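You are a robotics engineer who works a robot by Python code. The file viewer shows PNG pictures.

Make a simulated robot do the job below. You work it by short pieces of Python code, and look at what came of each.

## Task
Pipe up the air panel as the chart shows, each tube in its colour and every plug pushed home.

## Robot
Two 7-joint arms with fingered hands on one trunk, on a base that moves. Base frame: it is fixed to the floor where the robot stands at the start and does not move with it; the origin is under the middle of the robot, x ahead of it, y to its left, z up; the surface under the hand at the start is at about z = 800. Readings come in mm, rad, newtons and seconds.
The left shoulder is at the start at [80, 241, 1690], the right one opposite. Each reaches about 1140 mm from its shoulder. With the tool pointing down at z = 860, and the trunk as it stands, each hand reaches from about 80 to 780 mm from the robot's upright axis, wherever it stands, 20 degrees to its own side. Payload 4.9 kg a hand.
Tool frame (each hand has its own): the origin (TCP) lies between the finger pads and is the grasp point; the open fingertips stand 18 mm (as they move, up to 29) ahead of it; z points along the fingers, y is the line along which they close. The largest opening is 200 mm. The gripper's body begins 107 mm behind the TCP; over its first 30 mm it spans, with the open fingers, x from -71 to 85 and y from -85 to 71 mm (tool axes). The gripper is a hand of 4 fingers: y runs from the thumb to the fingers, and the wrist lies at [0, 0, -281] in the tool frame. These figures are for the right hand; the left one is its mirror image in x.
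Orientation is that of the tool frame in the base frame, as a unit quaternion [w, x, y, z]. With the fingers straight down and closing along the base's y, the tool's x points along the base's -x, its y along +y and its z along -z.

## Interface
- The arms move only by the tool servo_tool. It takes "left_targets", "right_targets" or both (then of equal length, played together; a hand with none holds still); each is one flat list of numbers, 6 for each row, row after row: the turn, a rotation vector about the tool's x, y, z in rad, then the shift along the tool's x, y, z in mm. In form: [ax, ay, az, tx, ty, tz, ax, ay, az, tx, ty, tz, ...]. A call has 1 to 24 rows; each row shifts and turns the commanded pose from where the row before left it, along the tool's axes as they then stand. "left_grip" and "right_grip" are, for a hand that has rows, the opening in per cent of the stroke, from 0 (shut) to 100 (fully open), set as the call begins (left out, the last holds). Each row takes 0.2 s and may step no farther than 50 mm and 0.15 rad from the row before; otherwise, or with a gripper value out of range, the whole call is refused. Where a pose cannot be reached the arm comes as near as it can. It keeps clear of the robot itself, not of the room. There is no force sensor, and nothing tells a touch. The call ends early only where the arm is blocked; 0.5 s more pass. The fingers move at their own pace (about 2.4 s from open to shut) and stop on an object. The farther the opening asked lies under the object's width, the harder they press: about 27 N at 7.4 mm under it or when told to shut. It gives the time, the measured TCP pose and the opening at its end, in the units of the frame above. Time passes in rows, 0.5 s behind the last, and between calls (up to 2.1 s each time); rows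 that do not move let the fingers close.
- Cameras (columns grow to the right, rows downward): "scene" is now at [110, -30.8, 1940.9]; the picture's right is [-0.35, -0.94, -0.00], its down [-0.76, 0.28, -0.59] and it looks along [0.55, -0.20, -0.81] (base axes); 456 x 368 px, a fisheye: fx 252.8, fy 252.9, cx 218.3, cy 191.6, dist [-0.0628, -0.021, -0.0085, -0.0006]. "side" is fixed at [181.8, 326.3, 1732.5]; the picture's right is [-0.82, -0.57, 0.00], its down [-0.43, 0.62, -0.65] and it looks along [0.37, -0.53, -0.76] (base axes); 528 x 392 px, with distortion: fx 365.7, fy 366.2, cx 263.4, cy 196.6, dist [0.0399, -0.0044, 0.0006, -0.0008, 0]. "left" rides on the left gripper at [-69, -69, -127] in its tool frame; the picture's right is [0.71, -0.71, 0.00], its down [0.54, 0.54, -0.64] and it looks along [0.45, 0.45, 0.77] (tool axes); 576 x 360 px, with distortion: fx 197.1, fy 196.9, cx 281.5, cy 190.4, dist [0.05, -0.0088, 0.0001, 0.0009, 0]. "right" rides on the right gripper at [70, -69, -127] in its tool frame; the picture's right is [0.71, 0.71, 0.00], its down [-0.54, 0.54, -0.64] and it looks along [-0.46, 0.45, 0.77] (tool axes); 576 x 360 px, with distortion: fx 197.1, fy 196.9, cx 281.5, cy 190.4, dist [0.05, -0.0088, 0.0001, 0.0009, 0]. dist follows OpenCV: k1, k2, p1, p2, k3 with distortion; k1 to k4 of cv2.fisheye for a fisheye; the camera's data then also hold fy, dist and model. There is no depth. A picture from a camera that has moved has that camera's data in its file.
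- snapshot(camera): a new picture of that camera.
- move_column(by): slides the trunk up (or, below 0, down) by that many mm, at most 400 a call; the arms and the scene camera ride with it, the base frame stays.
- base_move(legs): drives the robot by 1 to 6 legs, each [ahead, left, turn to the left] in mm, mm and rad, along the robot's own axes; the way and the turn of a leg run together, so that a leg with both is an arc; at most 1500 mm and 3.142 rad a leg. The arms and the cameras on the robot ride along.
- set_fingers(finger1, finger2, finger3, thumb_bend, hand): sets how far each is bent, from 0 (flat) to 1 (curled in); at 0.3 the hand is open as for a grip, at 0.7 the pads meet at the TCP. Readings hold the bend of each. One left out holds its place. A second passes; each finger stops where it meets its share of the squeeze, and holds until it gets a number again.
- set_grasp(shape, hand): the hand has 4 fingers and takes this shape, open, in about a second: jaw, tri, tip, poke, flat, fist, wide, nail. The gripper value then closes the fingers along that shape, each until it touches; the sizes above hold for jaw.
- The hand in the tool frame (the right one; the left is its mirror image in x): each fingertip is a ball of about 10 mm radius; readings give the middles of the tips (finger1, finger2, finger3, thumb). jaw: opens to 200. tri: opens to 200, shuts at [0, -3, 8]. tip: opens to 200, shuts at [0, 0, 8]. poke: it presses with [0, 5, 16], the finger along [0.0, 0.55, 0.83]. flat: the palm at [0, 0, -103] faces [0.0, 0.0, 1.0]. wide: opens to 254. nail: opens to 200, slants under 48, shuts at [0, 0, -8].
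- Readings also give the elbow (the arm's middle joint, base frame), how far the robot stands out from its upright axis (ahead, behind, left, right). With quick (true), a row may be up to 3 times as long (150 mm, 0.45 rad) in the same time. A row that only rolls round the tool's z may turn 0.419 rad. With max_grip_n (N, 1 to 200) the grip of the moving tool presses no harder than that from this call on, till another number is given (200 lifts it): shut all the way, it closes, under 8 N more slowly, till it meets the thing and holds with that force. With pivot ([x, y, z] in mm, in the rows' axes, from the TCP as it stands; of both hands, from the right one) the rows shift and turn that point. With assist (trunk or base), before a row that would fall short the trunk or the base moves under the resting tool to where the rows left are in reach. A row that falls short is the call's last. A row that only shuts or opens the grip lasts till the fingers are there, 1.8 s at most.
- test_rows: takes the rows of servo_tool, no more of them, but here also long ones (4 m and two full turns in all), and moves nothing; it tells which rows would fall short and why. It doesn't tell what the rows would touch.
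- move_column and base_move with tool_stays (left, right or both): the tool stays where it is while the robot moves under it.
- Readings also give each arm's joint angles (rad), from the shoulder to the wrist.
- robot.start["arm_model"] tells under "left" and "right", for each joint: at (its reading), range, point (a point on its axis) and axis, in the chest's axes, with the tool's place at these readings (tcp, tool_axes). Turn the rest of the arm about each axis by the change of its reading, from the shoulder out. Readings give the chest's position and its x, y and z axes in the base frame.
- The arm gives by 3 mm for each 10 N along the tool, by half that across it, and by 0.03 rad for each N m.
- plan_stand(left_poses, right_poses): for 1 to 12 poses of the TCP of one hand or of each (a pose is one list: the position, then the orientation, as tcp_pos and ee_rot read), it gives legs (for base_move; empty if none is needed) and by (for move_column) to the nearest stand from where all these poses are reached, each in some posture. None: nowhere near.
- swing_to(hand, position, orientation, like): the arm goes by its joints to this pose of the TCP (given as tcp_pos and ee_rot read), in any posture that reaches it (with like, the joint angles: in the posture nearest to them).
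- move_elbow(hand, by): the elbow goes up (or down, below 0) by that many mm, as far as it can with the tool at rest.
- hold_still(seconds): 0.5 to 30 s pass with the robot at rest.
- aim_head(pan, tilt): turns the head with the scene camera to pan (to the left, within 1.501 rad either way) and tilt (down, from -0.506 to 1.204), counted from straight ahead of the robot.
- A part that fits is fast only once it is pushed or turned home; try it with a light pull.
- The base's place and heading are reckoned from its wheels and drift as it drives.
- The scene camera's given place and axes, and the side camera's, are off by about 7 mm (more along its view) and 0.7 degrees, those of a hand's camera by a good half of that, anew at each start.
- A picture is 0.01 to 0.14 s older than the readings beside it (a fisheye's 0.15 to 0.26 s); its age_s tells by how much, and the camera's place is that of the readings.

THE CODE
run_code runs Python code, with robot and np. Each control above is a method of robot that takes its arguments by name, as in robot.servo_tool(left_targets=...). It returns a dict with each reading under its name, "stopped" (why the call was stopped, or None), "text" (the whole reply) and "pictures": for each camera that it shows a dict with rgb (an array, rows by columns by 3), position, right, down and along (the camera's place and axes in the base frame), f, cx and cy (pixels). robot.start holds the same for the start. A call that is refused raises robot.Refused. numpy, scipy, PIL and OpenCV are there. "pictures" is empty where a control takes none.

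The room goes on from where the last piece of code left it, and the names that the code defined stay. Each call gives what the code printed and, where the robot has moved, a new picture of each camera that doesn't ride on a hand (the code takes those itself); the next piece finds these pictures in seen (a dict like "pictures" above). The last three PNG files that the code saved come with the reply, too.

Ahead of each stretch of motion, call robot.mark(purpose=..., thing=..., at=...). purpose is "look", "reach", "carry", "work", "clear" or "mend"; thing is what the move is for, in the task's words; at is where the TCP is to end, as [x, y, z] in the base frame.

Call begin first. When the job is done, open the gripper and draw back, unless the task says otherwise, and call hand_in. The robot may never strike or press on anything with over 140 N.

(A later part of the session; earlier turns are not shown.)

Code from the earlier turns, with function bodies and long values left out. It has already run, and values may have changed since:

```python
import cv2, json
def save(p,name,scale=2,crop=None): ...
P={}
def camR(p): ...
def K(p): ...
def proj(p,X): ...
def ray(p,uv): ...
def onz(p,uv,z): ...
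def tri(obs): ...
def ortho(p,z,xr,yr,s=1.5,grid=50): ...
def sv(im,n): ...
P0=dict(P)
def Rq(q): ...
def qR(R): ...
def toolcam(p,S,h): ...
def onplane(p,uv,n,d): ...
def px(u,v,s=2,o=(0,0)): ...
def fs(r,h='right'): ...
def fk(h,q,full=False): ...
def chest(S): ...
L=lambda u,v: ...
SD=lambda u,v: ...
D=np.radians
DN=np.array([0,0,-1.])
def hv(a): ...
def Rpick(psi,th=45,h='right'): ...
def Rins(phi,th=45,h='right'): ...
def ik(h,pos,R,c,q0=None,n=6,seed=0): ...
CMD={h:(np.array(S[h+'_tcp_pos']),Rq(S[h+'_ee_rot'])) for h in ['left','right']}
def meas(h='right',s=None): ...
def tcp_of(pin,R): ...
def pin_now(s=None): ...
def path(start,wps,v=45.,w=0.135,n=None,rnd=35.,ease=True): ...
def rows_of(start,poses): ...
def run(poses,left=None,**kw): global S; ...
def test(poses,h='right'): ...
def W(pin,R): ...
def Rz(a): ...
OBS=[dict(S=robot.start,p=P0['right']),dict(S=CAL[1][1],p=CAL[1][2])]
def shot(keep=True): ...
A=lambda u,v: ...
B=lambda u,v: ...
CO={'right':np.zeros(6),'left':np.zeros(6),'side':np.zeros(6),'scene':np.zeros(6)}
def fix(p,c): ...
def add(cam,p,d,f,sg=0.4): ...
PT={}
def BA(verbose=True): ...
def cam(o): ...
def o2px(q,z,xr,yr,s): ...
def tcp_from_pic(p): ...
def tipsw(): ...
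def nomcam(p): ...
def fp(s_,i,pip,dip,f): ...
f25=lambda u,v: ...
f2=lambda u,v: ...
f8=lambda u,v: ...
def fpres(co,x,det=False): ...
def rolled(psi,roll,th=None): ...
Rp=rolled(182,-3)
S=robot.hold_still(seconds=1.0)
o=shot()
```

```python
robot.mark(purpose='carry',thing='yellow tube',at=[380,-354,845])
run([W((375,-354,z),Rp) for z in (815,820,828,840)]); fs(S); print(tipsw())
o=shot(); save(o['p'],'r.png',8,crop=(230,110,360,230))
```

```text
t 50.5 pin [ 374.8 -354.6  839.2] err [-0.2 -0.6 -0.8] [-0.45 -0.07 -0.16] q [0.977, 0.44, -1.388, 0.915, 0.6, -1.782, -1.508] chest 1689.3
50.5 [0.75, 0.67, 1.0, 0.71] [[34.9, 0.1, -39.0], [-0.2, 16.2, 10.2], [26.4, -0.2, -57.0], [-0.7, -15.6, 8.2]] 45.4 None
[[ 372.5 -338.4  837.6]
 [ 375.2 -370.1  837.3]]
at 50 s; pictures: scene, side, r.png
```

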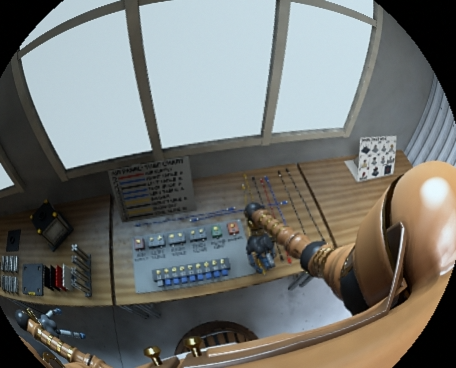

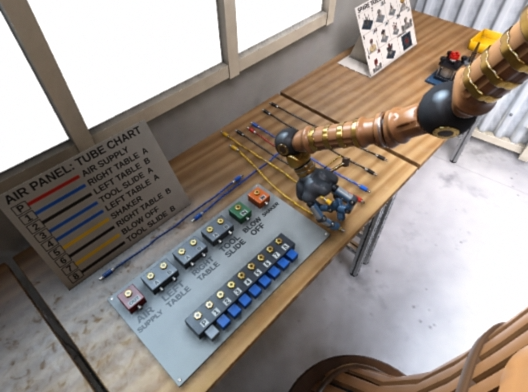

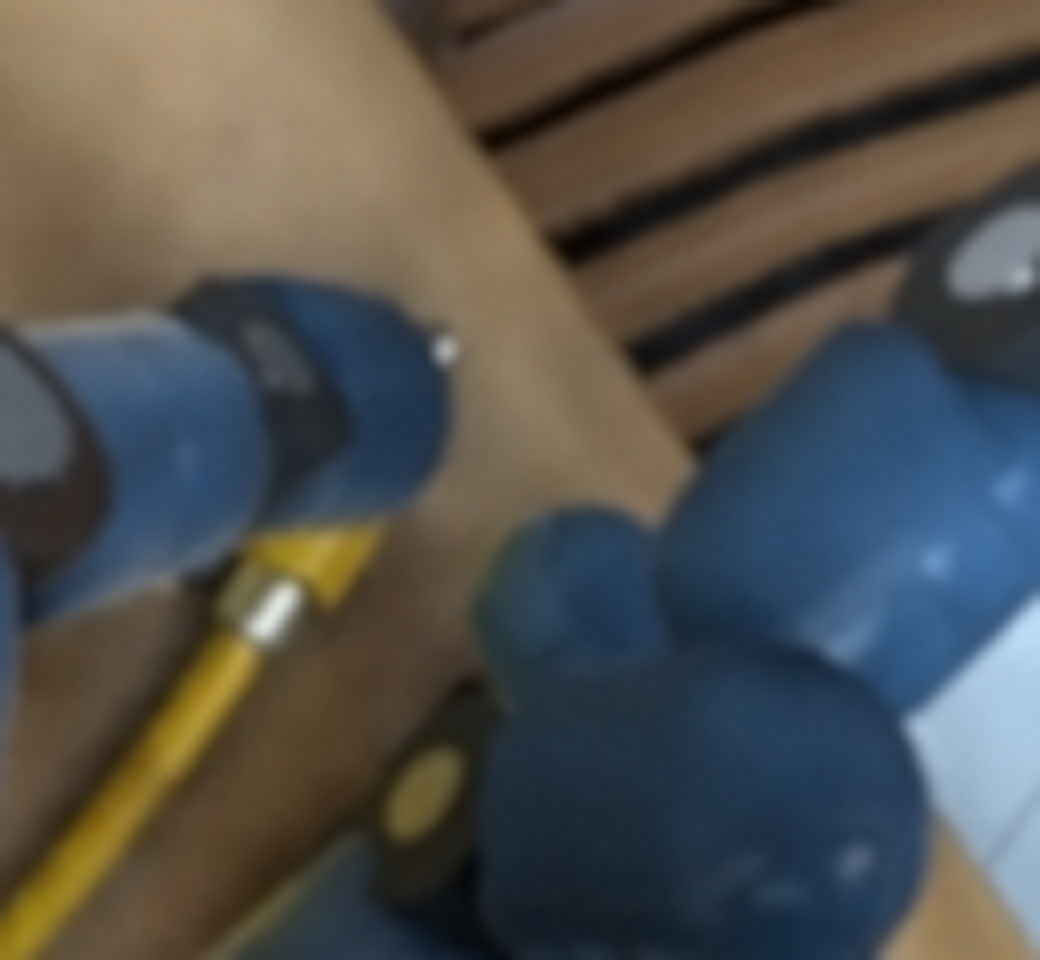

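```python
robot.mark(purpose='mend',thing='yellow tube',at=[380,-354,819])
S=robot.set_fingers(finger2=0.655,thumb_bend=0.65,hand='right'); fs(S)
run([W((375,-354,z),Rp) for z in (826,817,813.9)]); fs(S); print(tipsw())
S=robot.set_fingers(finger2=0.72,thumb_bend=0.74,hand='right'); fs(S); print(tipsw(),pin_now())
S=robot.hold_still(seconds=0.8); fs(S); print(tipsw(),pin_now())
o=shot(); save(o['p'],'r.png',8,crop=(230,110,360,230))
sv(ortho(cam(o),808.3,(330,470),(-580,-300),5.5,grid=10),'a.png')
```

```text
51.7 [0.75, 0.65, 1.0, 0.68] [[34.9, 0.1, -39.0], [0.1, 21.1, 9.9], [26.4, -0.2, -57.0], [-0.3, -24.2, 9.6]] 49.3 None
t 52.8 pin [ 374.2 -354.   813.1] err [-0.8  0.  -0.8] [-0.34  0.04 -0.19] q [0.846, 0.464, -1.333, 0.757, 0.649, -1.684, -1.534] chest 1689.3
52.8 [0.75, 0.65, 1.0, 0.66] [[34.9, 0.1, -39.0], [-0.1, 21.7, 7.9], [26.4, -0.2, -57.0], [-0.3, -20.9, 6.8]] 45.8 None
[[ 373.2 -332.3  813.6]
 [ 375.4 -374.9  812.3]]
54.1 [0.75, 0.67, 1.0, 0.69] [[34.9, 0.1, -39.0], [-0.2, 16.9, 8.7], [26.4, -0.2, -57.0], [-0.6, -15.5, 7.1]] 44.3 None
[[ 373.  -337.   812.8]
 [ 375.4 -369.4  812.2]] [ 374.30534374 -353.91623559  813.1847139 ]
54.9 [0.75, 0.67, 1.0, 0.7] [[34.9, 0.1, -39.0], [0.5, 16.3, 10.6], [26.4, -0.2, -57.0], [0.2, -12.9, 8.3]] 44.6 None
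[[ 372.7 -337.5  811.9]
 [ 375.4 -366.7  812.1]] [ 375.8051597  -353.80261849  813.28510801]
at 55 s; pictures: scene, side, r.png, a.png
```

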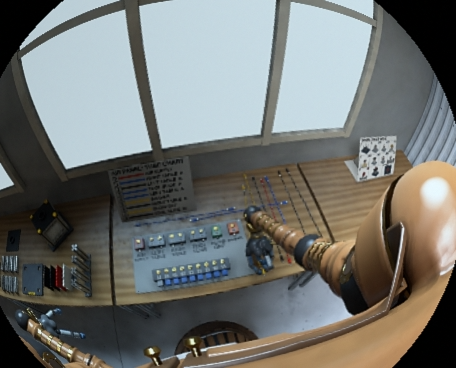

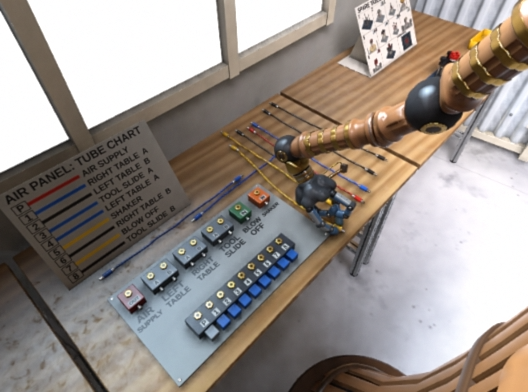

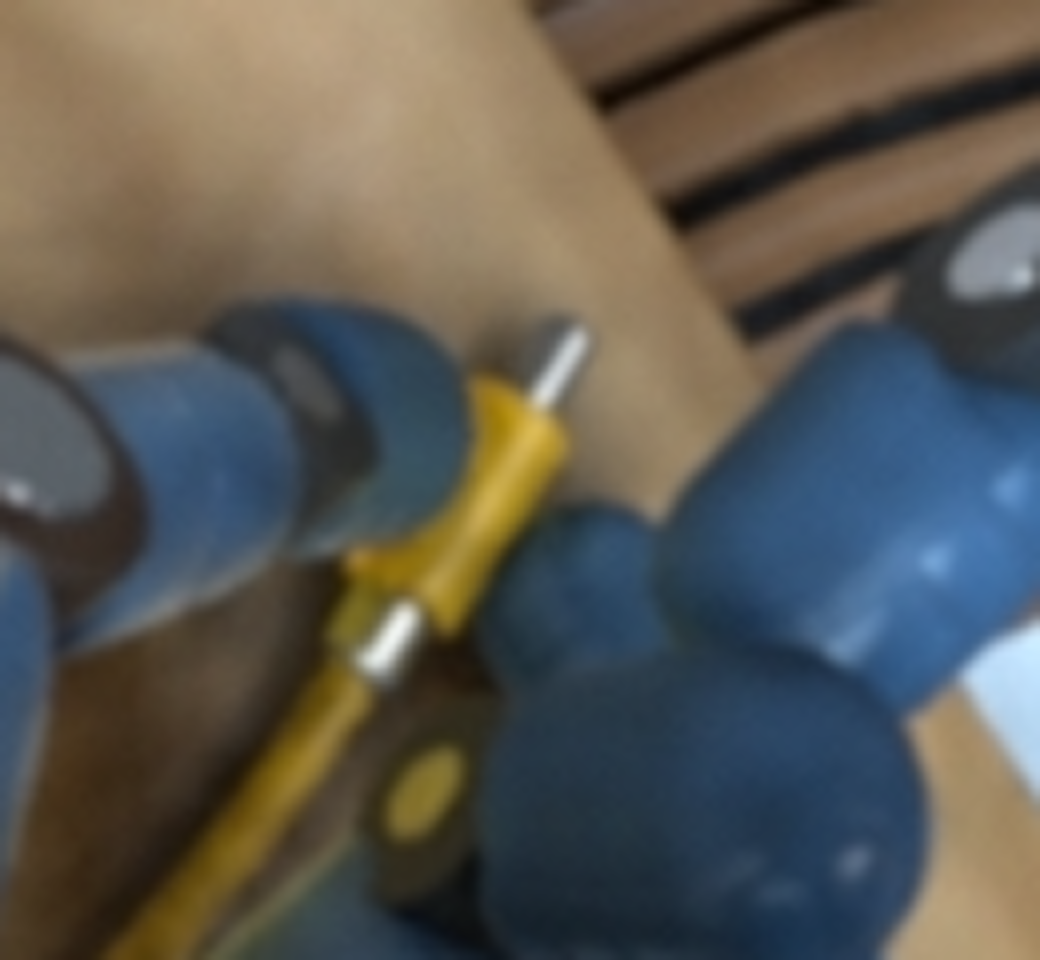

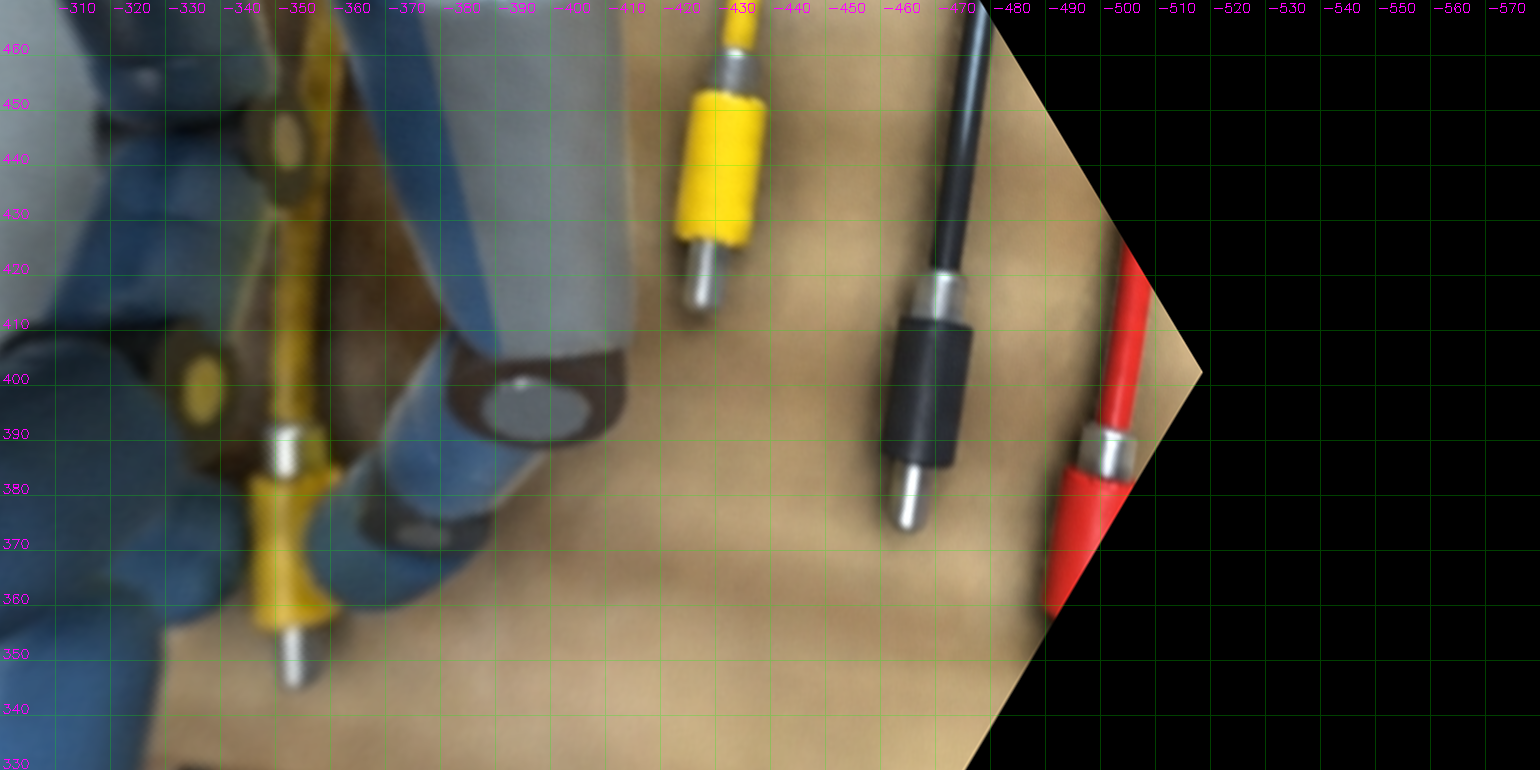

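```python
robot.mark(purpose='carry',thing='yellow tube',at=[380,-354,845])
run([W((375,-354,z),Rp) for z in (816,820,826)]); fs(S); print(tipsw())
o=shot(); save(o['p'],'r.png',8,crop=(230,110,360,230))
```

```text
t 56.0 pin [ 375.3 -353.9  824.2] err [ 0.3  0.1 -1.8] [-0.41 -0.07 -0.05] q [0.906, 0.452, -1.353, 0.829, 0.623, -1.728, -1.524] chest 1689.3
56.0 [0.75, 0.67, 1.0, 0.7] [[34.9, 0.1, -39.0], [0.8, 16.9, 7.9], [26.4, -0.2, -57.0], [0.2, -12.8, 9.2]] 45.3 None
[[ 373.7 -337.1  825. ]
 [ 374.3 -366.7  822.3]]
at 56 s; pictures: scene, side, r.png
```

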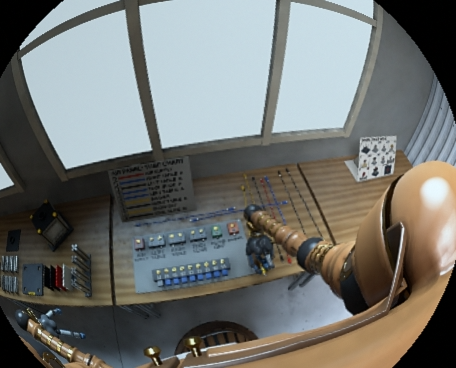

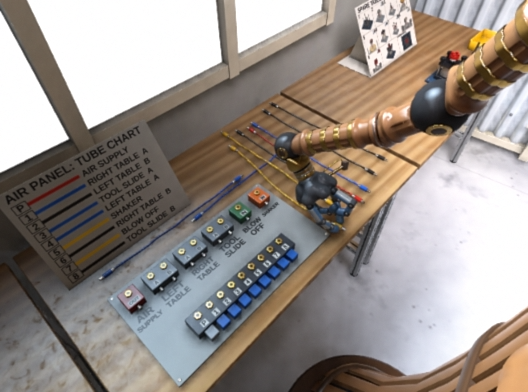

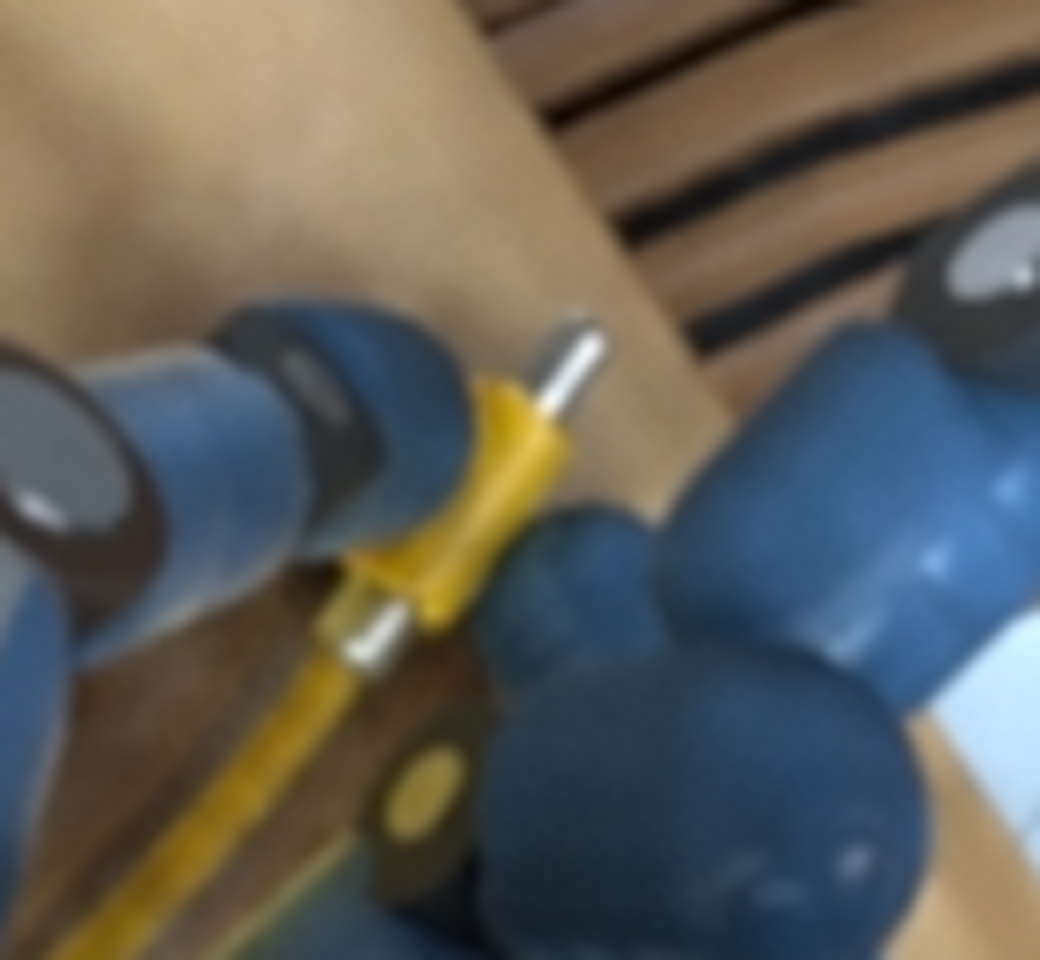

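```python
NOMP=np.array([70.,-69.3,-127.2]); NC=nomcam(P0['right'])
def TC(): return fix(NC,CO['right'])
def inhand(tipuv,rearuv,s_=None,f=f8):
    s_=s_ or S; ft=np.array(s_['right_fingertips']); m=(ft[1]+ft[3])/2; n=np.array([0,1.,0])
    a=onplane(TC(),f(*tipuv),n,m@n); b=onplane(TC(),f(*rearuv),n,m@n); d=(a-b)/np.linalg.norm(a-b)
    off=(a-m)-((a-m)@d)*d
    print('tip',a.round(1),'len',np.linalg.norm(a-b).round(1),'angle',np.degrees(np.arctan2(d[2],d[0])).round(1),'tip ahead of pinch',((a-m)@d).round(1),'offset',(off@np.array([-d[2],0,d[0]])).round(1),'mid',m.round(1))
    return a,d
inhand((572,322),(362,668),OBS[-2]['S']); inhand((590,325),(346,655))
P['side']=robot.snapshot(camera='side')['pictures']['side']; save(P['side'],'s.png',9,crop=(250,130,390,250))
save(o['p'],'r.png',2.5)
```

```text
tip [17.2  1.7 31.1] len 47.4 angle 44.2 tip ahead of pinch 27.2 offset 3.8 mid [0.4 1.7 9.4]
tip [19.3  2.  28.1] len 46.4 angle 32.4 tip ahead of pinch 26.3 offset 6.5 mid [0.5 2.  8.6]
at 56 s; pictures: s.png, r.png
```

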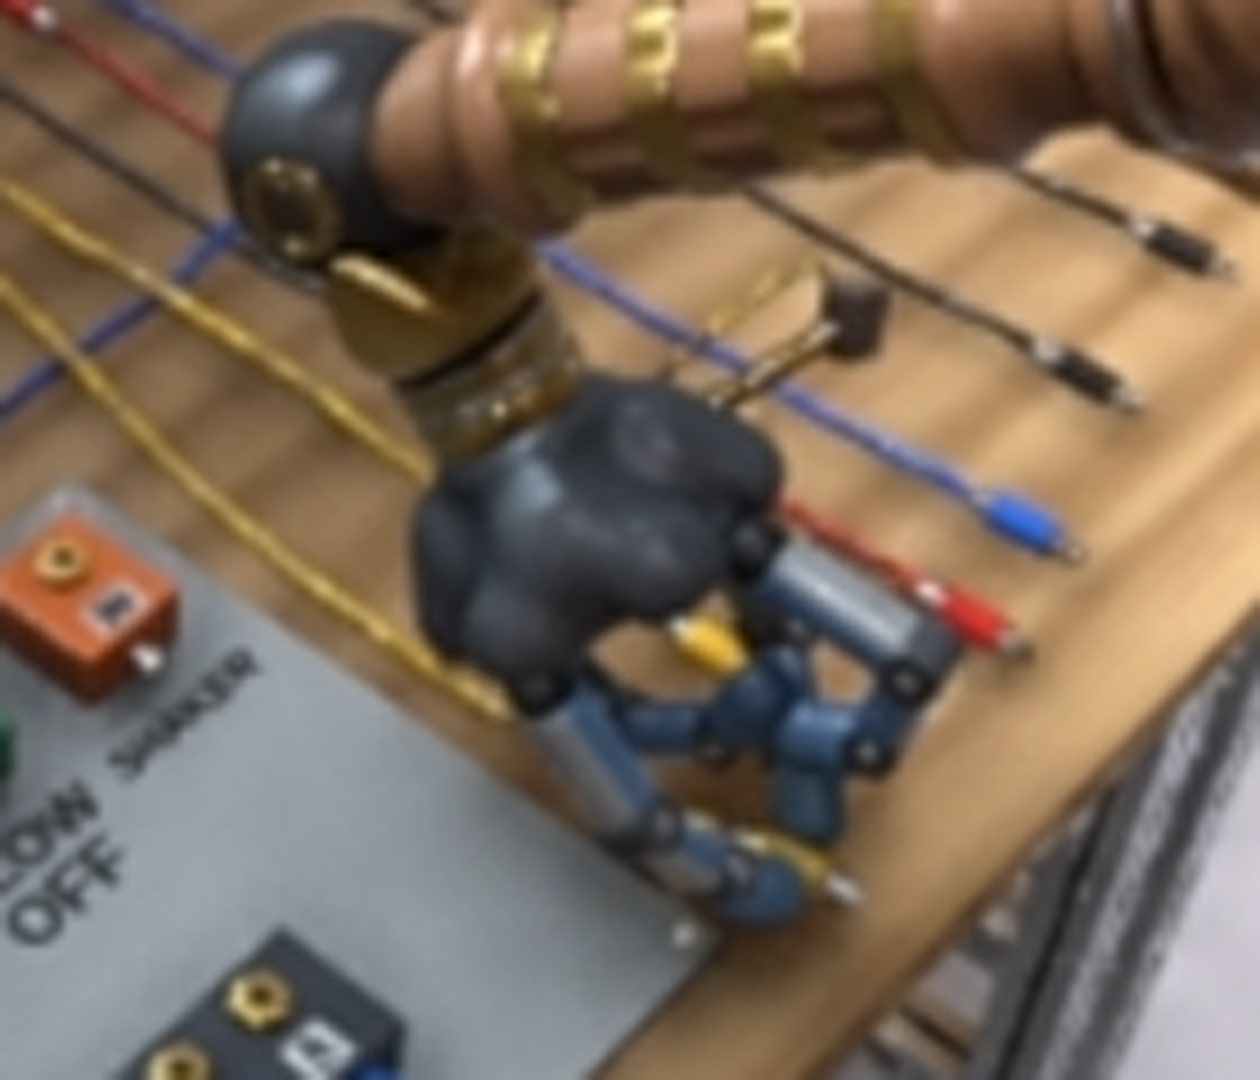

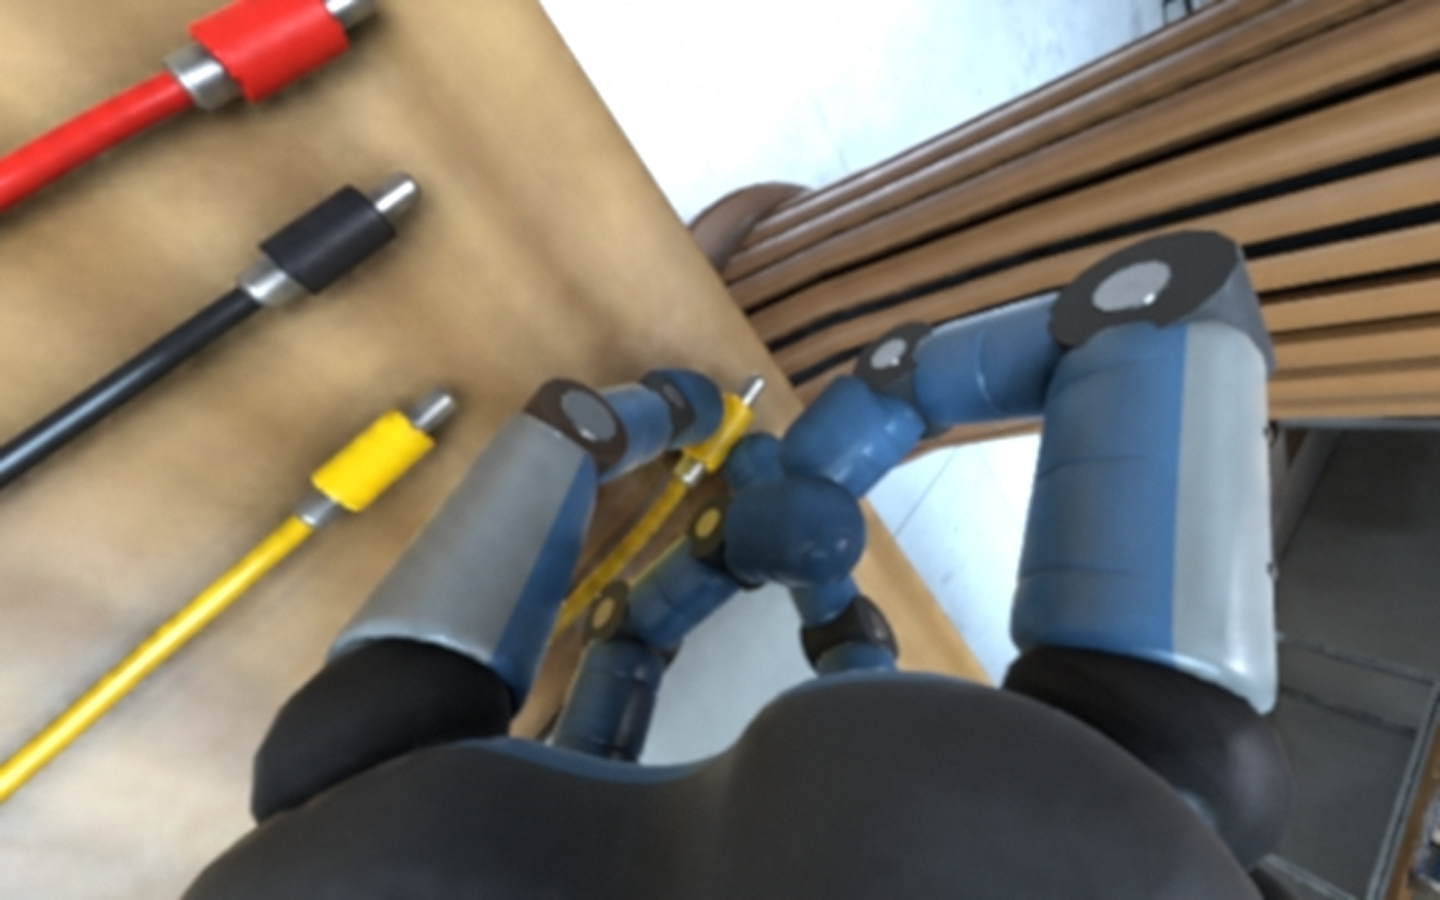

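```python
def camcmd(pose=None):
    t,R=pose or CMD['right']; q=dict(TC()); q['position']=t+R@q['position']
    for k in ['right','down','along']: q[k]=R@q[k]
    return q
sd_=fix(P['side'],CO['side'])
im=cv2.resize(P['side']['rgb'][200:245,315:360],None,fx=24,fy=24,interpolation=cv2.INTER_CUBIC)
t,R=CMD['right']
for (a,d),col in [((np.array([17.2,1.7,31.1]),np.array([np.cos(D(44)),0,np.sin(D(44))])),(255,0,0)),((np.array([19.3,2,28.1]),np.array([np.cos(D(32.4)),0,np.sin(D(32.4))])),(0,255,0))]:
    uv=(proj(sd_,np.array([t+R@a,t+R@(a-46*d)]))-[315,200]+.5)*24
    cv2.line(im,tuple(uv[0].astype(int)),tuple(uv[1].astype(int)),col,2)
sv(im,'a.png')
```

```text
at 56 s; pictures: a.png
```

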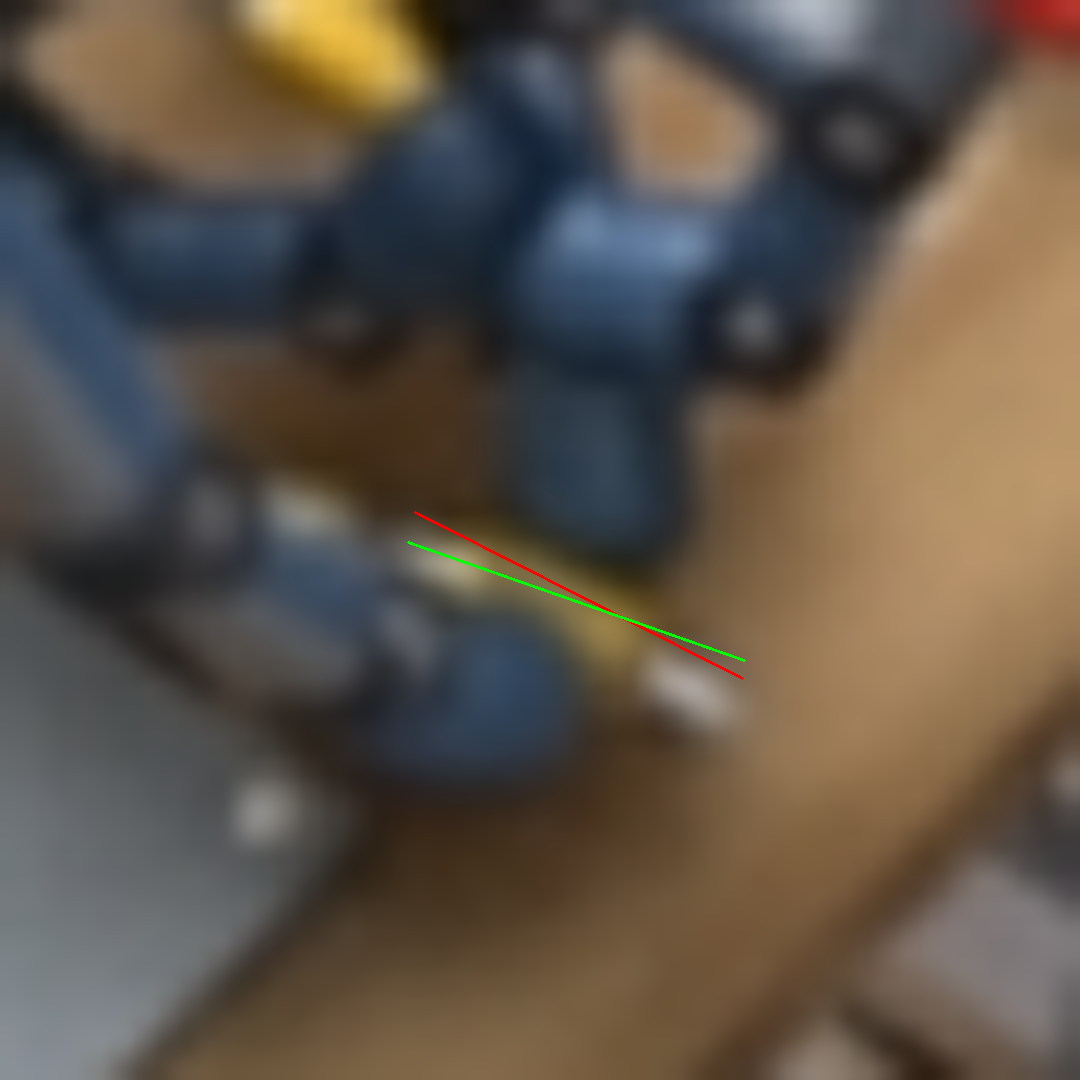

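```python
robot.mark(purpose='carry',thing='yellow tube',at=[392,-340,890])
run(path(CMD['right'],[W((388,-342,885),Rp)],n=5)); fs(S); print(tipsw())
o=shot(); save(o['p'],'r.png',8,crop=(230,110,360,230))
P['side']=robot.snapshot(camera='side')['pictures']['side']; save(P['side'],'s.png',9,crop=(250,130,390,250))
```

```text
t 57.6 pin [ 387.6 -341.5  883.8] err [-0.4  0.5 -1.2] [-0.41 -0.07 -0.05] q [1.051, 0.419, -1.395, 1.084, 0.565, -1.92, -1.47] chest 1689.3
57.6 [0.75, 0.68, 1.0, 0.7] [[34.9, 0.1, -39.0], [0.1, 14.2, 9.2], [26.4, -0.2, -57.0], [-0.1, -10.7, 8.9]] 44.8 None
[[ 385.8 -327.3  883.1]
 [ 387.  -352.2  882. ]]
at 58 s; pictures: scene, side, r.png, s.png
```

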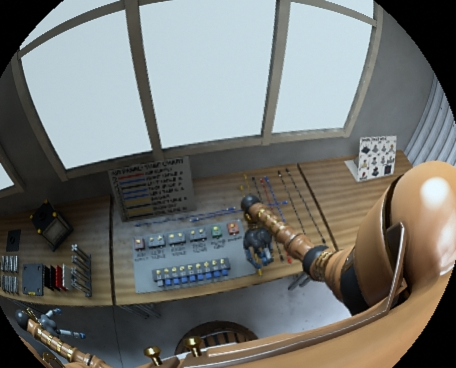

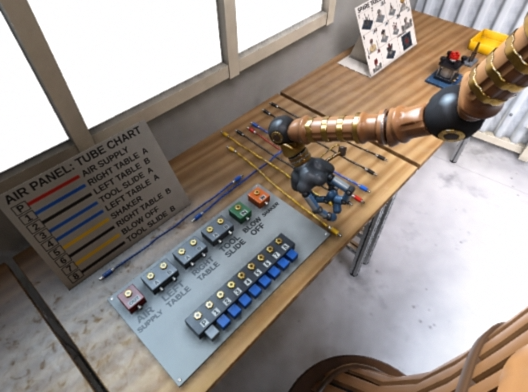

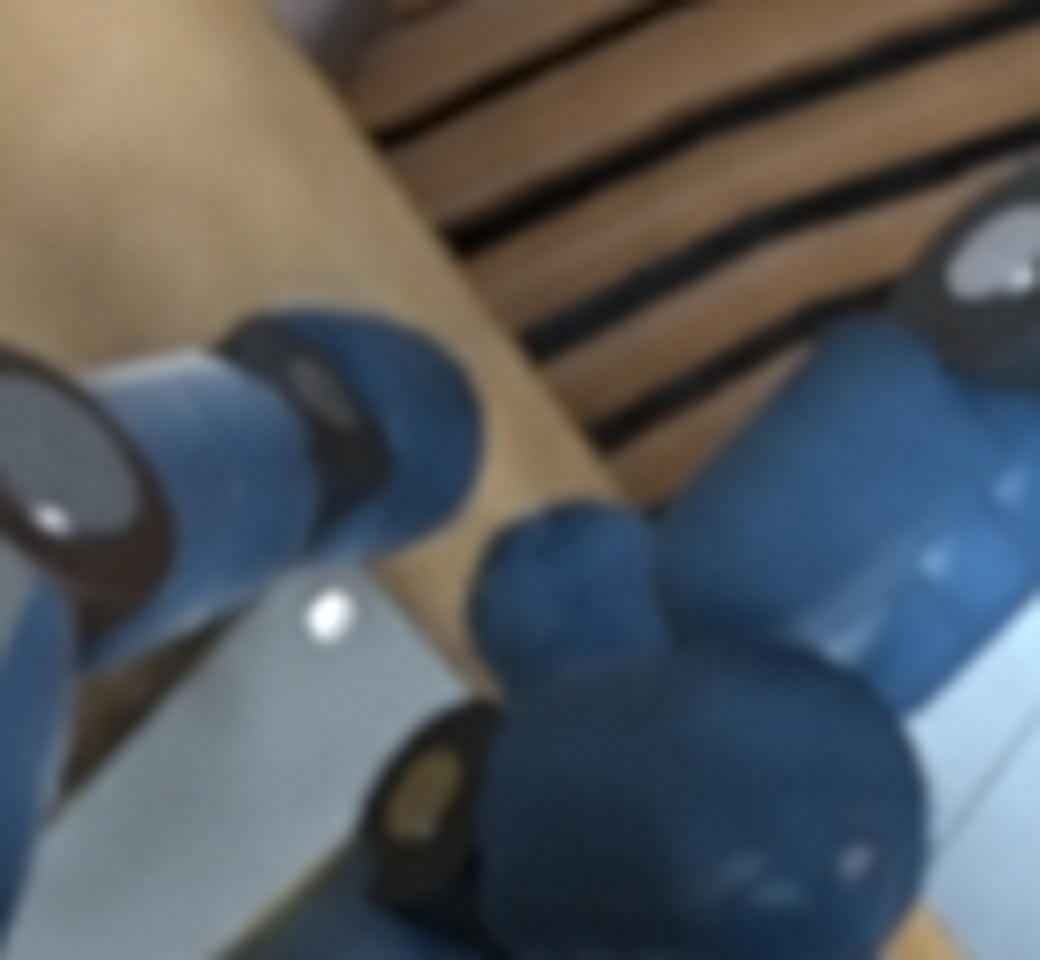

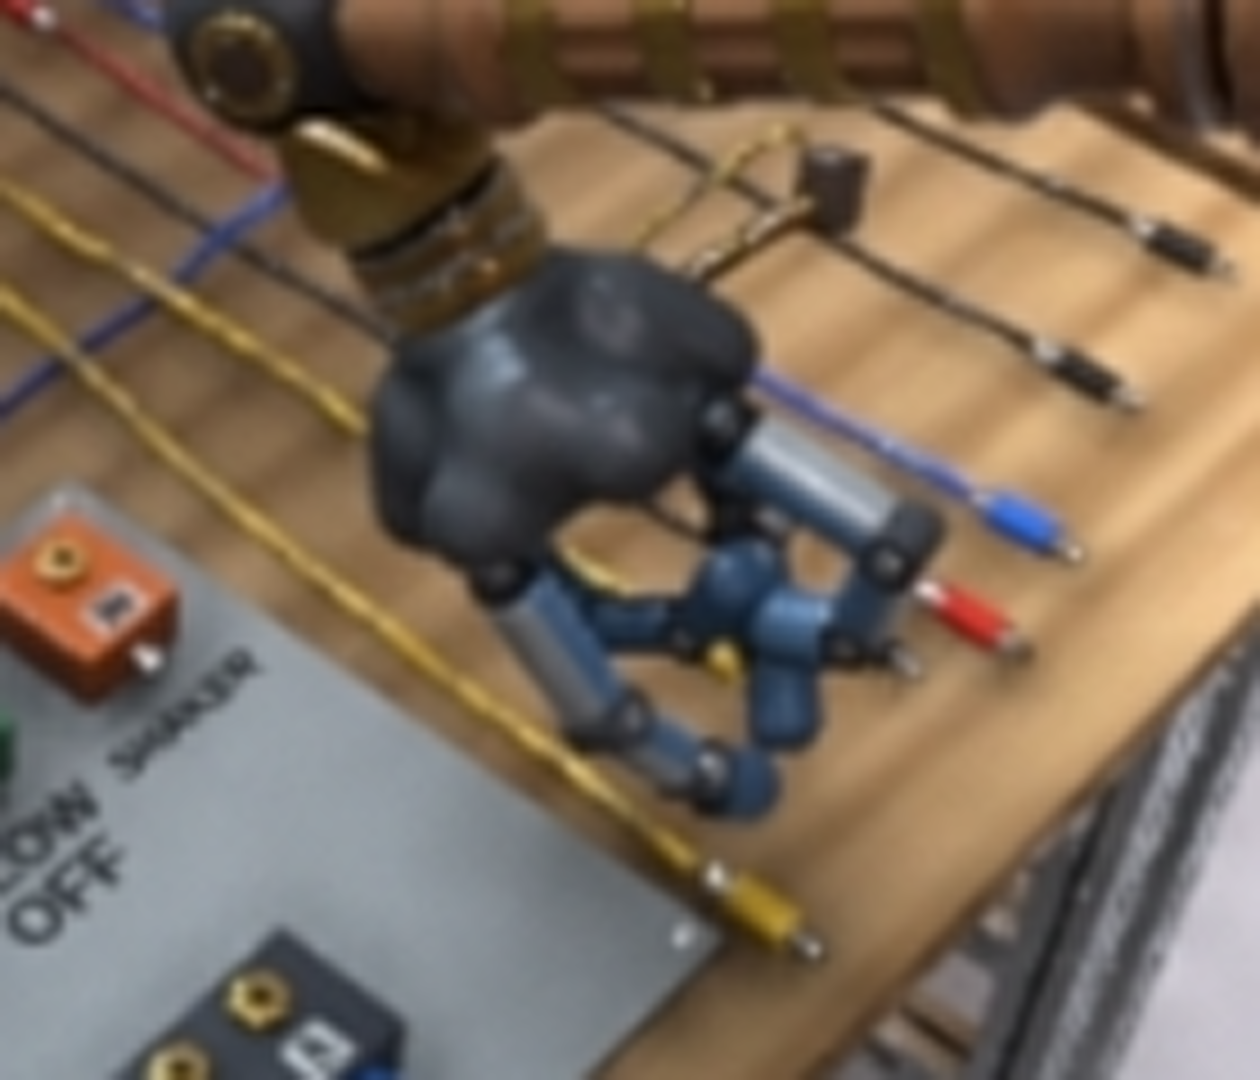

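```python
robot.mark(purpose='mend',thing='yellow tube',at=[375,-345,835])
Rp=rolled(182,-3)
run(path(CMD['right'],[W((374,-345,835),Rp)],n=4)); fs(S); print(tipsw())
S=robot.set_fingers(finger2=0.645,thumb_bend=0.635,hand='right'); fs(S)
o=shot(); save(o['p'],'r.png',8,crop=(230,110,360,230))
def camc(o=None):
    q=camcmd(); q['rgb']=(o or OBS[-1])['p']['rgb']; return q
sv(ortho(camc(),808.3,(330,470),(-500,-280),6,grid=10),'a.png')
```

```text
t 58.8 pin [ 373.3 -345.2  833.8] err [-0.7 -0.2 -1.2] [-0.3   0.04 -0.09] q [0.948, 0.426, -1.356, 0.899, 0.586, -1.777, -1.508] chest 1689.3
58.8 [0.75, 0.68, 1.0, 0.7] [[34.9, 0.1, -39.0], [0.1, 14.2, 9.2], [26.4, -0.2, -57.0], [-0.1, -10.7, 8.9]] 44.8 None
[[ 371.5 -331.   833.1]
 [ 372.7 -355.9  832. ]]
60.1 [0.75, 0.66, 1.0, 0.7] [[34.9, 0.1, -39.0], [-0.1, 18.6, 8.5], [26.4, -0.2, -57.0], [-0.6, -19.7, 12.4]] 49.6 None
at 60 s; pictures: scene, side, r.png, a.png
```

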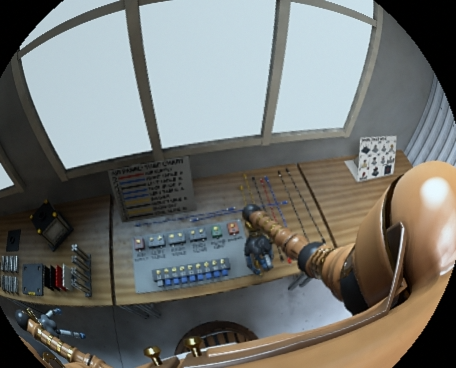

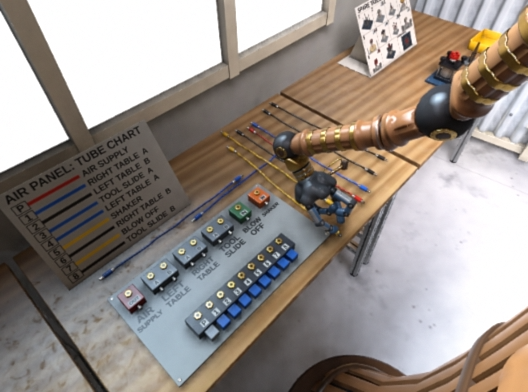

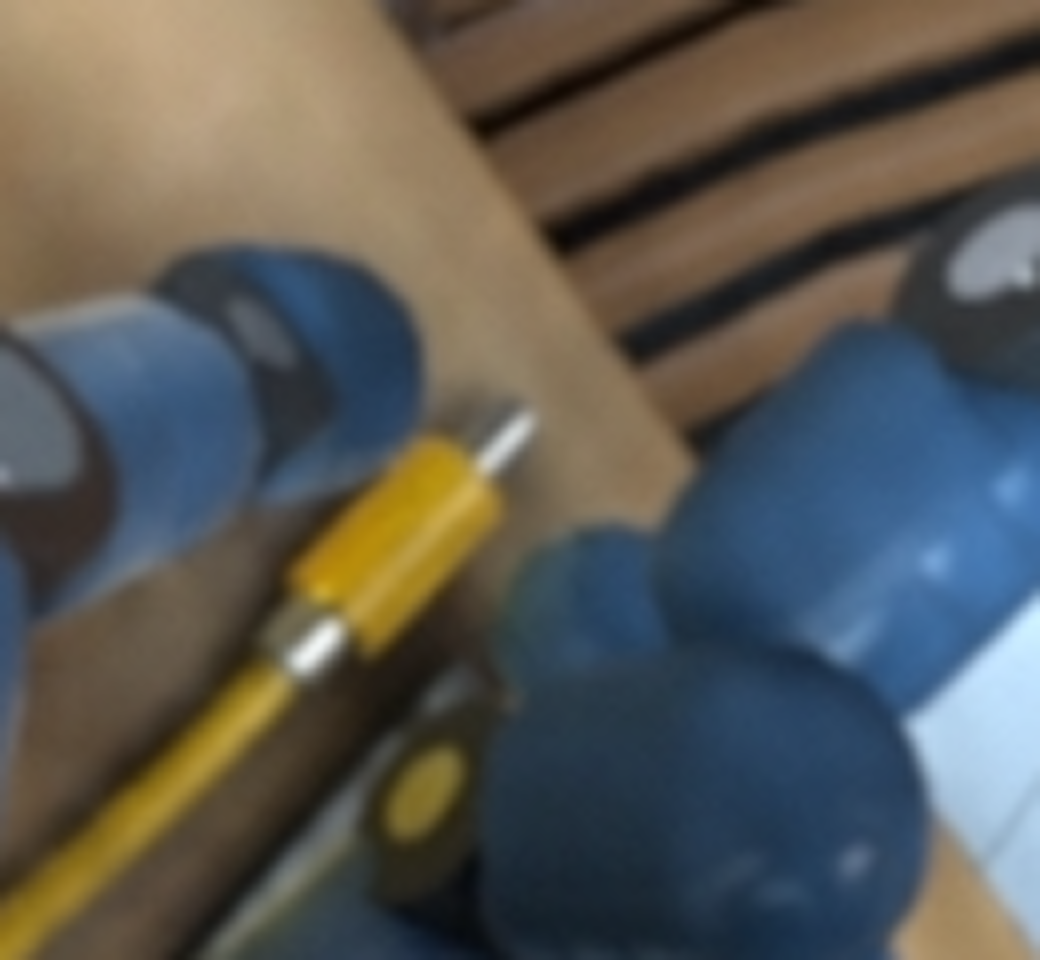

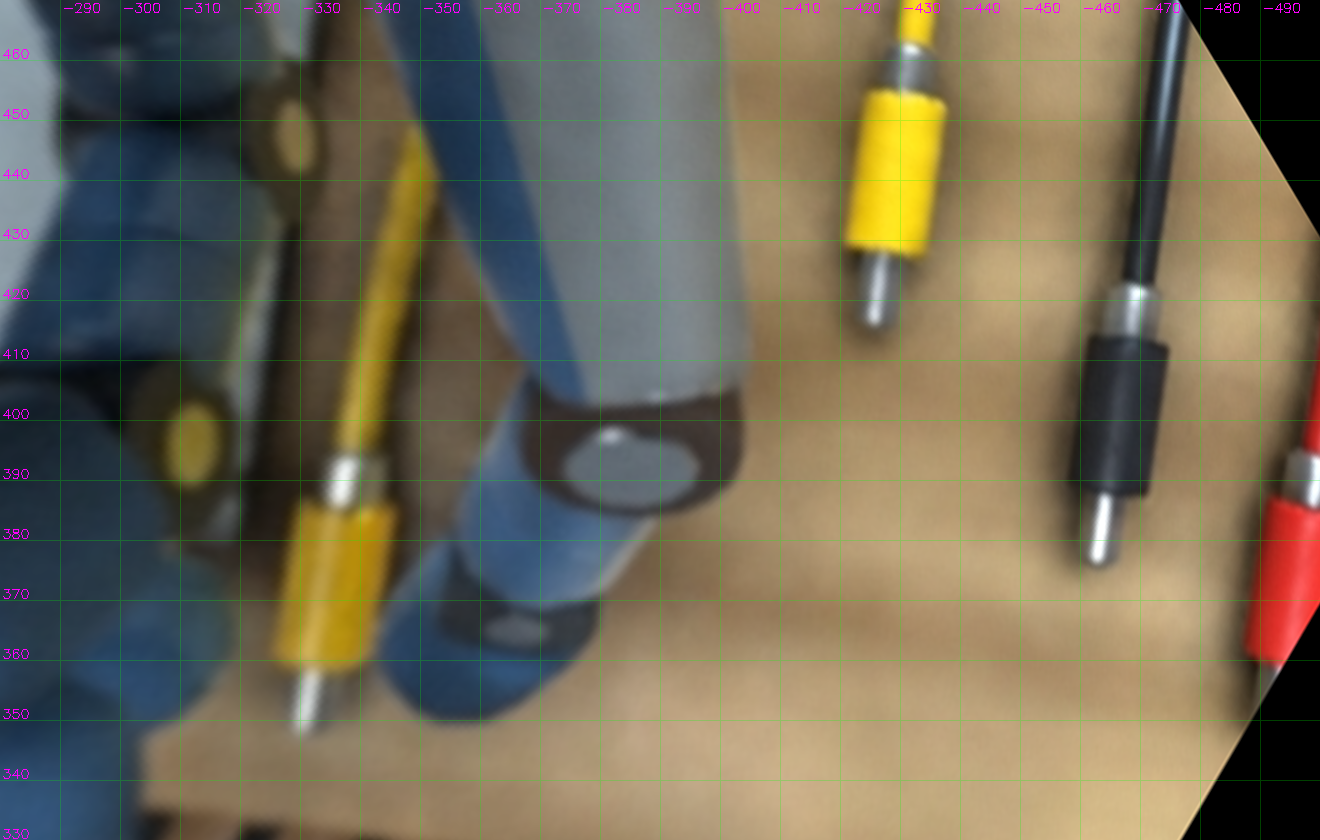

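```python
def Rdown(psi):  # z down, tool x along azimuth psi
    x=hv(psi); return np.stack([x,np.cross(DN,x),DN],1)
def adir(phi,e): return np.cos(D(e))*hv(phi)+np.sin(D(e))*DN
def RA(phi,e,sgn):  # right hand holding a plug that points along adir; sgn=+1: stem along +x
    a=adir(phi,e); z=adir(phi,e+90); x=sgn*a; return np.stack([x,np.cross(z,x),z],1)
def RB(phi,e,roll): # left hand along the plug; roll 0: tool x on the under side
    z=adir(phi,e); x=adir(phi,e+90); return np.stack([x,np.cross(z,x),z],1)@Rz(roll)
c=np.array([67,-154,1560.])
def show(nm,h,pos,R,c,n=4):
    o=ik(h,np.array(pos,float),R,c,n=n); print(nm,[(round(float(a),2),b.tolist(),e.tolist()) for a,b,e in o[:2]])
for H,phi,e in [((520,-230,1010),-80,30),((600,-300,1010),-50,30)]:
    print(H,phi,e)
    for sg in (1,-1): show(' A sg%d'%sg,'right',H,RA(phi,e,sg),c)
    for roll in (45,135,-45,-135): show(' B roll%d'%roll,'left',np.array(H)-27*adir(phi,e),RB(phi,e,roll),c,2)
for psi in (171,-9,-90,90): show('pick %d'%psi,'right',(372,-336,805),Rdown(psi),c,2)
for psi in (171,-9): show('far %d'%psi,'right',(880,-445,805),Rdown(psi),c-[0,0,80],2)
for n in ('SH','P','SUP','8'): show(n,'left',PT[n]+[0,0,45],Rdown(126),c,2)
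```

```text
(520, -230, 1010) -80 30
 A sg1 [(0.49, [1.38, 0.62, -1.9, 2.08, -2.1, 1.51, 0.61], [229.0, -631.0, 1191.0]), (0.23, [-1.64, -0.44, 1.27, 2.08, -2.21, 1.68, 0.5], [195.0, -567.0, 1151.0])]
 A sg-1 [(0.2, [0.76, 1.54, -2.37, 2.08, 1.4, -0.42, 1.07], [484.0, -679.0, 1521.0]), (0.15, [-1.71, -0.54, 1.26, 2.08, -2.15, 1.58, -2.58], [213.0, -605.0, 1172.0])]
 B roll45 [(0.22, [0.97, 1.13, -2.35, 2.04, 0.66, -0.15, 0.9], [387.0, 397.0, 1343.0])]
 B roll135 [(0.52, [-0.93, -0.33, 0.57, 2.04, -2.07, 1.18, 1.28], [93.0, 194.0, 1126.0]), (0.31, [1.25, 0.87, -2.25, 2.04, -1.95, 0.47, 1.72], [275.0, 386.0, 1250.0])]
 B roll-45 [(0.52, [-1.15, -0.39, 0.71, 2.04, -2.04, 1.09, -1.81], [109.0, 229.0, 1134.0]), (0.31, [1.23, 0.89, -2.26, 2.04, 1.18, -0.45, 1.74], [283.0, 389.0, 1257.0])]
 B roll-135 [(0.52, [-0.94, -0.33, 0.58, 2.04, -2.07, 1.18, -0.29], [94.0, 195.0, 1126.0]), (0.29, [-0.14, -0.26, -0.03, 2.04, 0.97, -1.4, 2.71], [67.0, 99.0, 1117.0])]
(600, -300, 1010) -50 30
 A sg1 [(0.68, [0.95, 1.1, -1.85, 1.7, -1.55, 1.33, 0.05], [402.0, -690.0, 1350.0]), (0.37, [-0.79, 1.35, 2.07, 1.7, -1.34, -1.64, 1.42], [472.0, -111.0, 1444.0])]
 A sg-1 [(0.43, [-0.76, 1.4, 2.12, 1.7, -1.39, -1.58, -1.74], [482.0, -116.0, 1463.0]), (0.15, [0.98, 0.59, -1.37, 1.7, 1.14, -1.86, -0.06], [319.0, -584.0, 1196.0])]
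 B roll45 [(0.12, [0.61, 1.08, -2.32, 2.03, 2.75, 0.82, -0.81], [473.0, 283.0, 1327.0]), (0.05, [-0.86, -0.26, 0.23, 2.03, -2.81, 0.77, -2.67], [100.0, 153.0, 1117.0])]
 B roll135 [(0.34, [1.07, 0.65, -2.23, 2.03, -0.08, -0.67, -0.1], [291.0, 295.0, 1189.0]), (0.08, [-0.68, -0.25, 0.08, 2.03, -2.79, 0.78, 1.98], [89.0, 137.0, 1116.0])]
 B roll-45 [(0.14, [-0.04, -0.28, -0.42, 2.03, -2.73, 0.85, -1.4], [53.0, 76.0, 1120.0]), (0.1, [0.64, 1.05, -2.3, 2.03, 2.76, 0.81, 0.71], [461.0, 289.0, 1315.0])]
 B roll-135 [(0.14, [0.04, -0.29, -0.48, 2.03, -2.72, 0.86, 0.14], [49.0, 66.0, 1121.0])]
pick 171 []
pick -9 [(0.08, [1.03, -0.73, -0.55, 2.01, 2.78, 1.38, -1.94], [21.0, -148.0, 1203.0]), (0.03, [-1.33, -0.66, 0.51, 2.01, -2.83, 1.42, -0.54], [104.0, -636.0, 1186.0])]
pick -90 [(0.11, [1.11, -0.76, -0.56, 2.01, 2.75, 1.35, -0.59], [36.0, -129.0, 1212.0]), (0.03, [-1.33, -0.66, 0.51, 2.01, -2.83, 1.42, 0.87], [104.0, -636.0, 1186.0])]
pick 90 []
far 171 [(0.64, [0.44, 1.03, -1.52, 0.67, 1.19, -1.19, -1.12], [508.0, -518.0, 1255.0]), (0.5, [-0.25, 1.21, 2.07, 0.67, -1.73, -0.99, -1.88], [550.0, -325.0, 1307.0])]
far -9 [(0.47, [0.38, 0.88, -1.02, 0.67, -2.39, 1.32, -1.22], [489.0, -494.0, 1216.0])]
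SH [(0.5, [-1.37, 0.83, 1.49, 1.22, -0.85, -1.4, 0.74], [249.0, -227.0, 1261.0]), (0.09, [1.77, -0.82, -1.67, 1.22, 2.31, 1.41, -2.39], [249.0, -224.0, 1258.0])]
P [(0.37, [-1.11, 1.01, 2.2, 1.94, -0.8, -1.3, -0.49], [333.0, -224.0, 1303.0]), (0.22, [0.9, -0.2, -0.71, 1.94, -0.14, -1.78, 0.4], [127.0, 25.0, 1116.0])]
SUP [(0.48, [-0.72, 0.68, 1.47, 1.43, -0.68, -1.52, -0.05], [382.0, -67.0, 1215.0]), (0.45, [1.0, 0.63, -1.41, 1.43, 0.62, -1.56, 0.99], [323.0, 293.0, 1203.0])]
8 [(0.33, [1.14, -0.65, -1.23, 1.82, 2.54, 1.58, -2.51], [71.0, -162.0, 1195.0]), (0.26, [-1.55, 1.29, 2.31, 1.82, -1.03, -0.98, 0.08], [183.0, -331.0, 1410.0])]
at 60 s; pictures: none, as the robot has not moved
```

```python
PIN=np.zeros(3)
def go(r=None,l=None,v=45.,w=0.135,n=None,rnd=35.,ease=True,dry=False,**kw):
    rp=path(CMD['right'],r,v,w,n,rnd,ease) if r else None; lp=path(CMD['left'],l,v,w,n,rnd,ease) if l else None
    if rp and lp and len(rp)!=len(lp):
        k=max(len(rp),len(lp)); rp=path(CMD['right'],r,v,w,k,rnd,ease); lp=path(CMD['left'],l,v,w,k,rnd,ease)
    if dry:
        if rp: test(rp,'right')
        if lp: test(lp,'left')
        print('rows',len(rp or lp)); return
    return run(rp,lp,**kw)
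robot.mark(purpose='mend',thing='yellow tube',at=[366,-335,830])
a=[((385,-340,900),Rpick(150,20)),((385,-340,910),Rdown(110))]
b=[((380,-338,880),Rdown(50)),((366,-334.5,828),Rdown(-9))]
test(path(CMD['right'],a+b+[((366,-334.5,804),Rdown(-9))]))
go(a)
S=robot.set_grasp(shape='nail',hand='right'); fs(S)
go(b,right_grip=11.5,max_grip_n=200); fs(S)
o=shot(); save(o['p'],'r.png',2.5)
sv(ortho(camc(),808.3,(330,470),(-450,-230),6,grid=10),'a.png')
```

```text
every row is in reach
right fingertips at the last pose, as now bent (base frame): [[400.0, -340.0, 842.0], [363.0, -354.0, 795.0], [391.0, -339.0, 860.0], [369.0, -314.0, 791.0]]
t 63.8 pin [ 385.9 -340.1  908.8] err [ 0.9 -0.1 -1.2] [-0.09  0.07  0.2 ] q [1.578, -0.52, -0.74, 1.82, -0.344, -1.429, -1.208] chest 1689.3
64.7 [0.0, 0.32, 0.08, 0.32] [[140.4, -0.2, -7.9], [0.2, 105.4, 9.8], [-139.2, 0.2, -6.7], [0.9, -106.9, 9.2]] 189.0 None
t 68.8 pin [ 367.1 -335.4  827.9] err [ 1.1 -0.9 -0.1] [-0.46  0.04  0.05] q [1.578, -0.492, -0.679, 1.618, -0.323, -1.234, 0.876] chest 1689.2
68.8 [0.0, 0.71, 0.0, 0.6] [[146.1, 0.3, -13.9], [-0.3, 20.7, -8.3], [-146.4, -0.7, -14.3], [0.1, -20.7, -8.2]] 23.5 None
at 69 s; pictures: scene, side, r.png, a.png
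```

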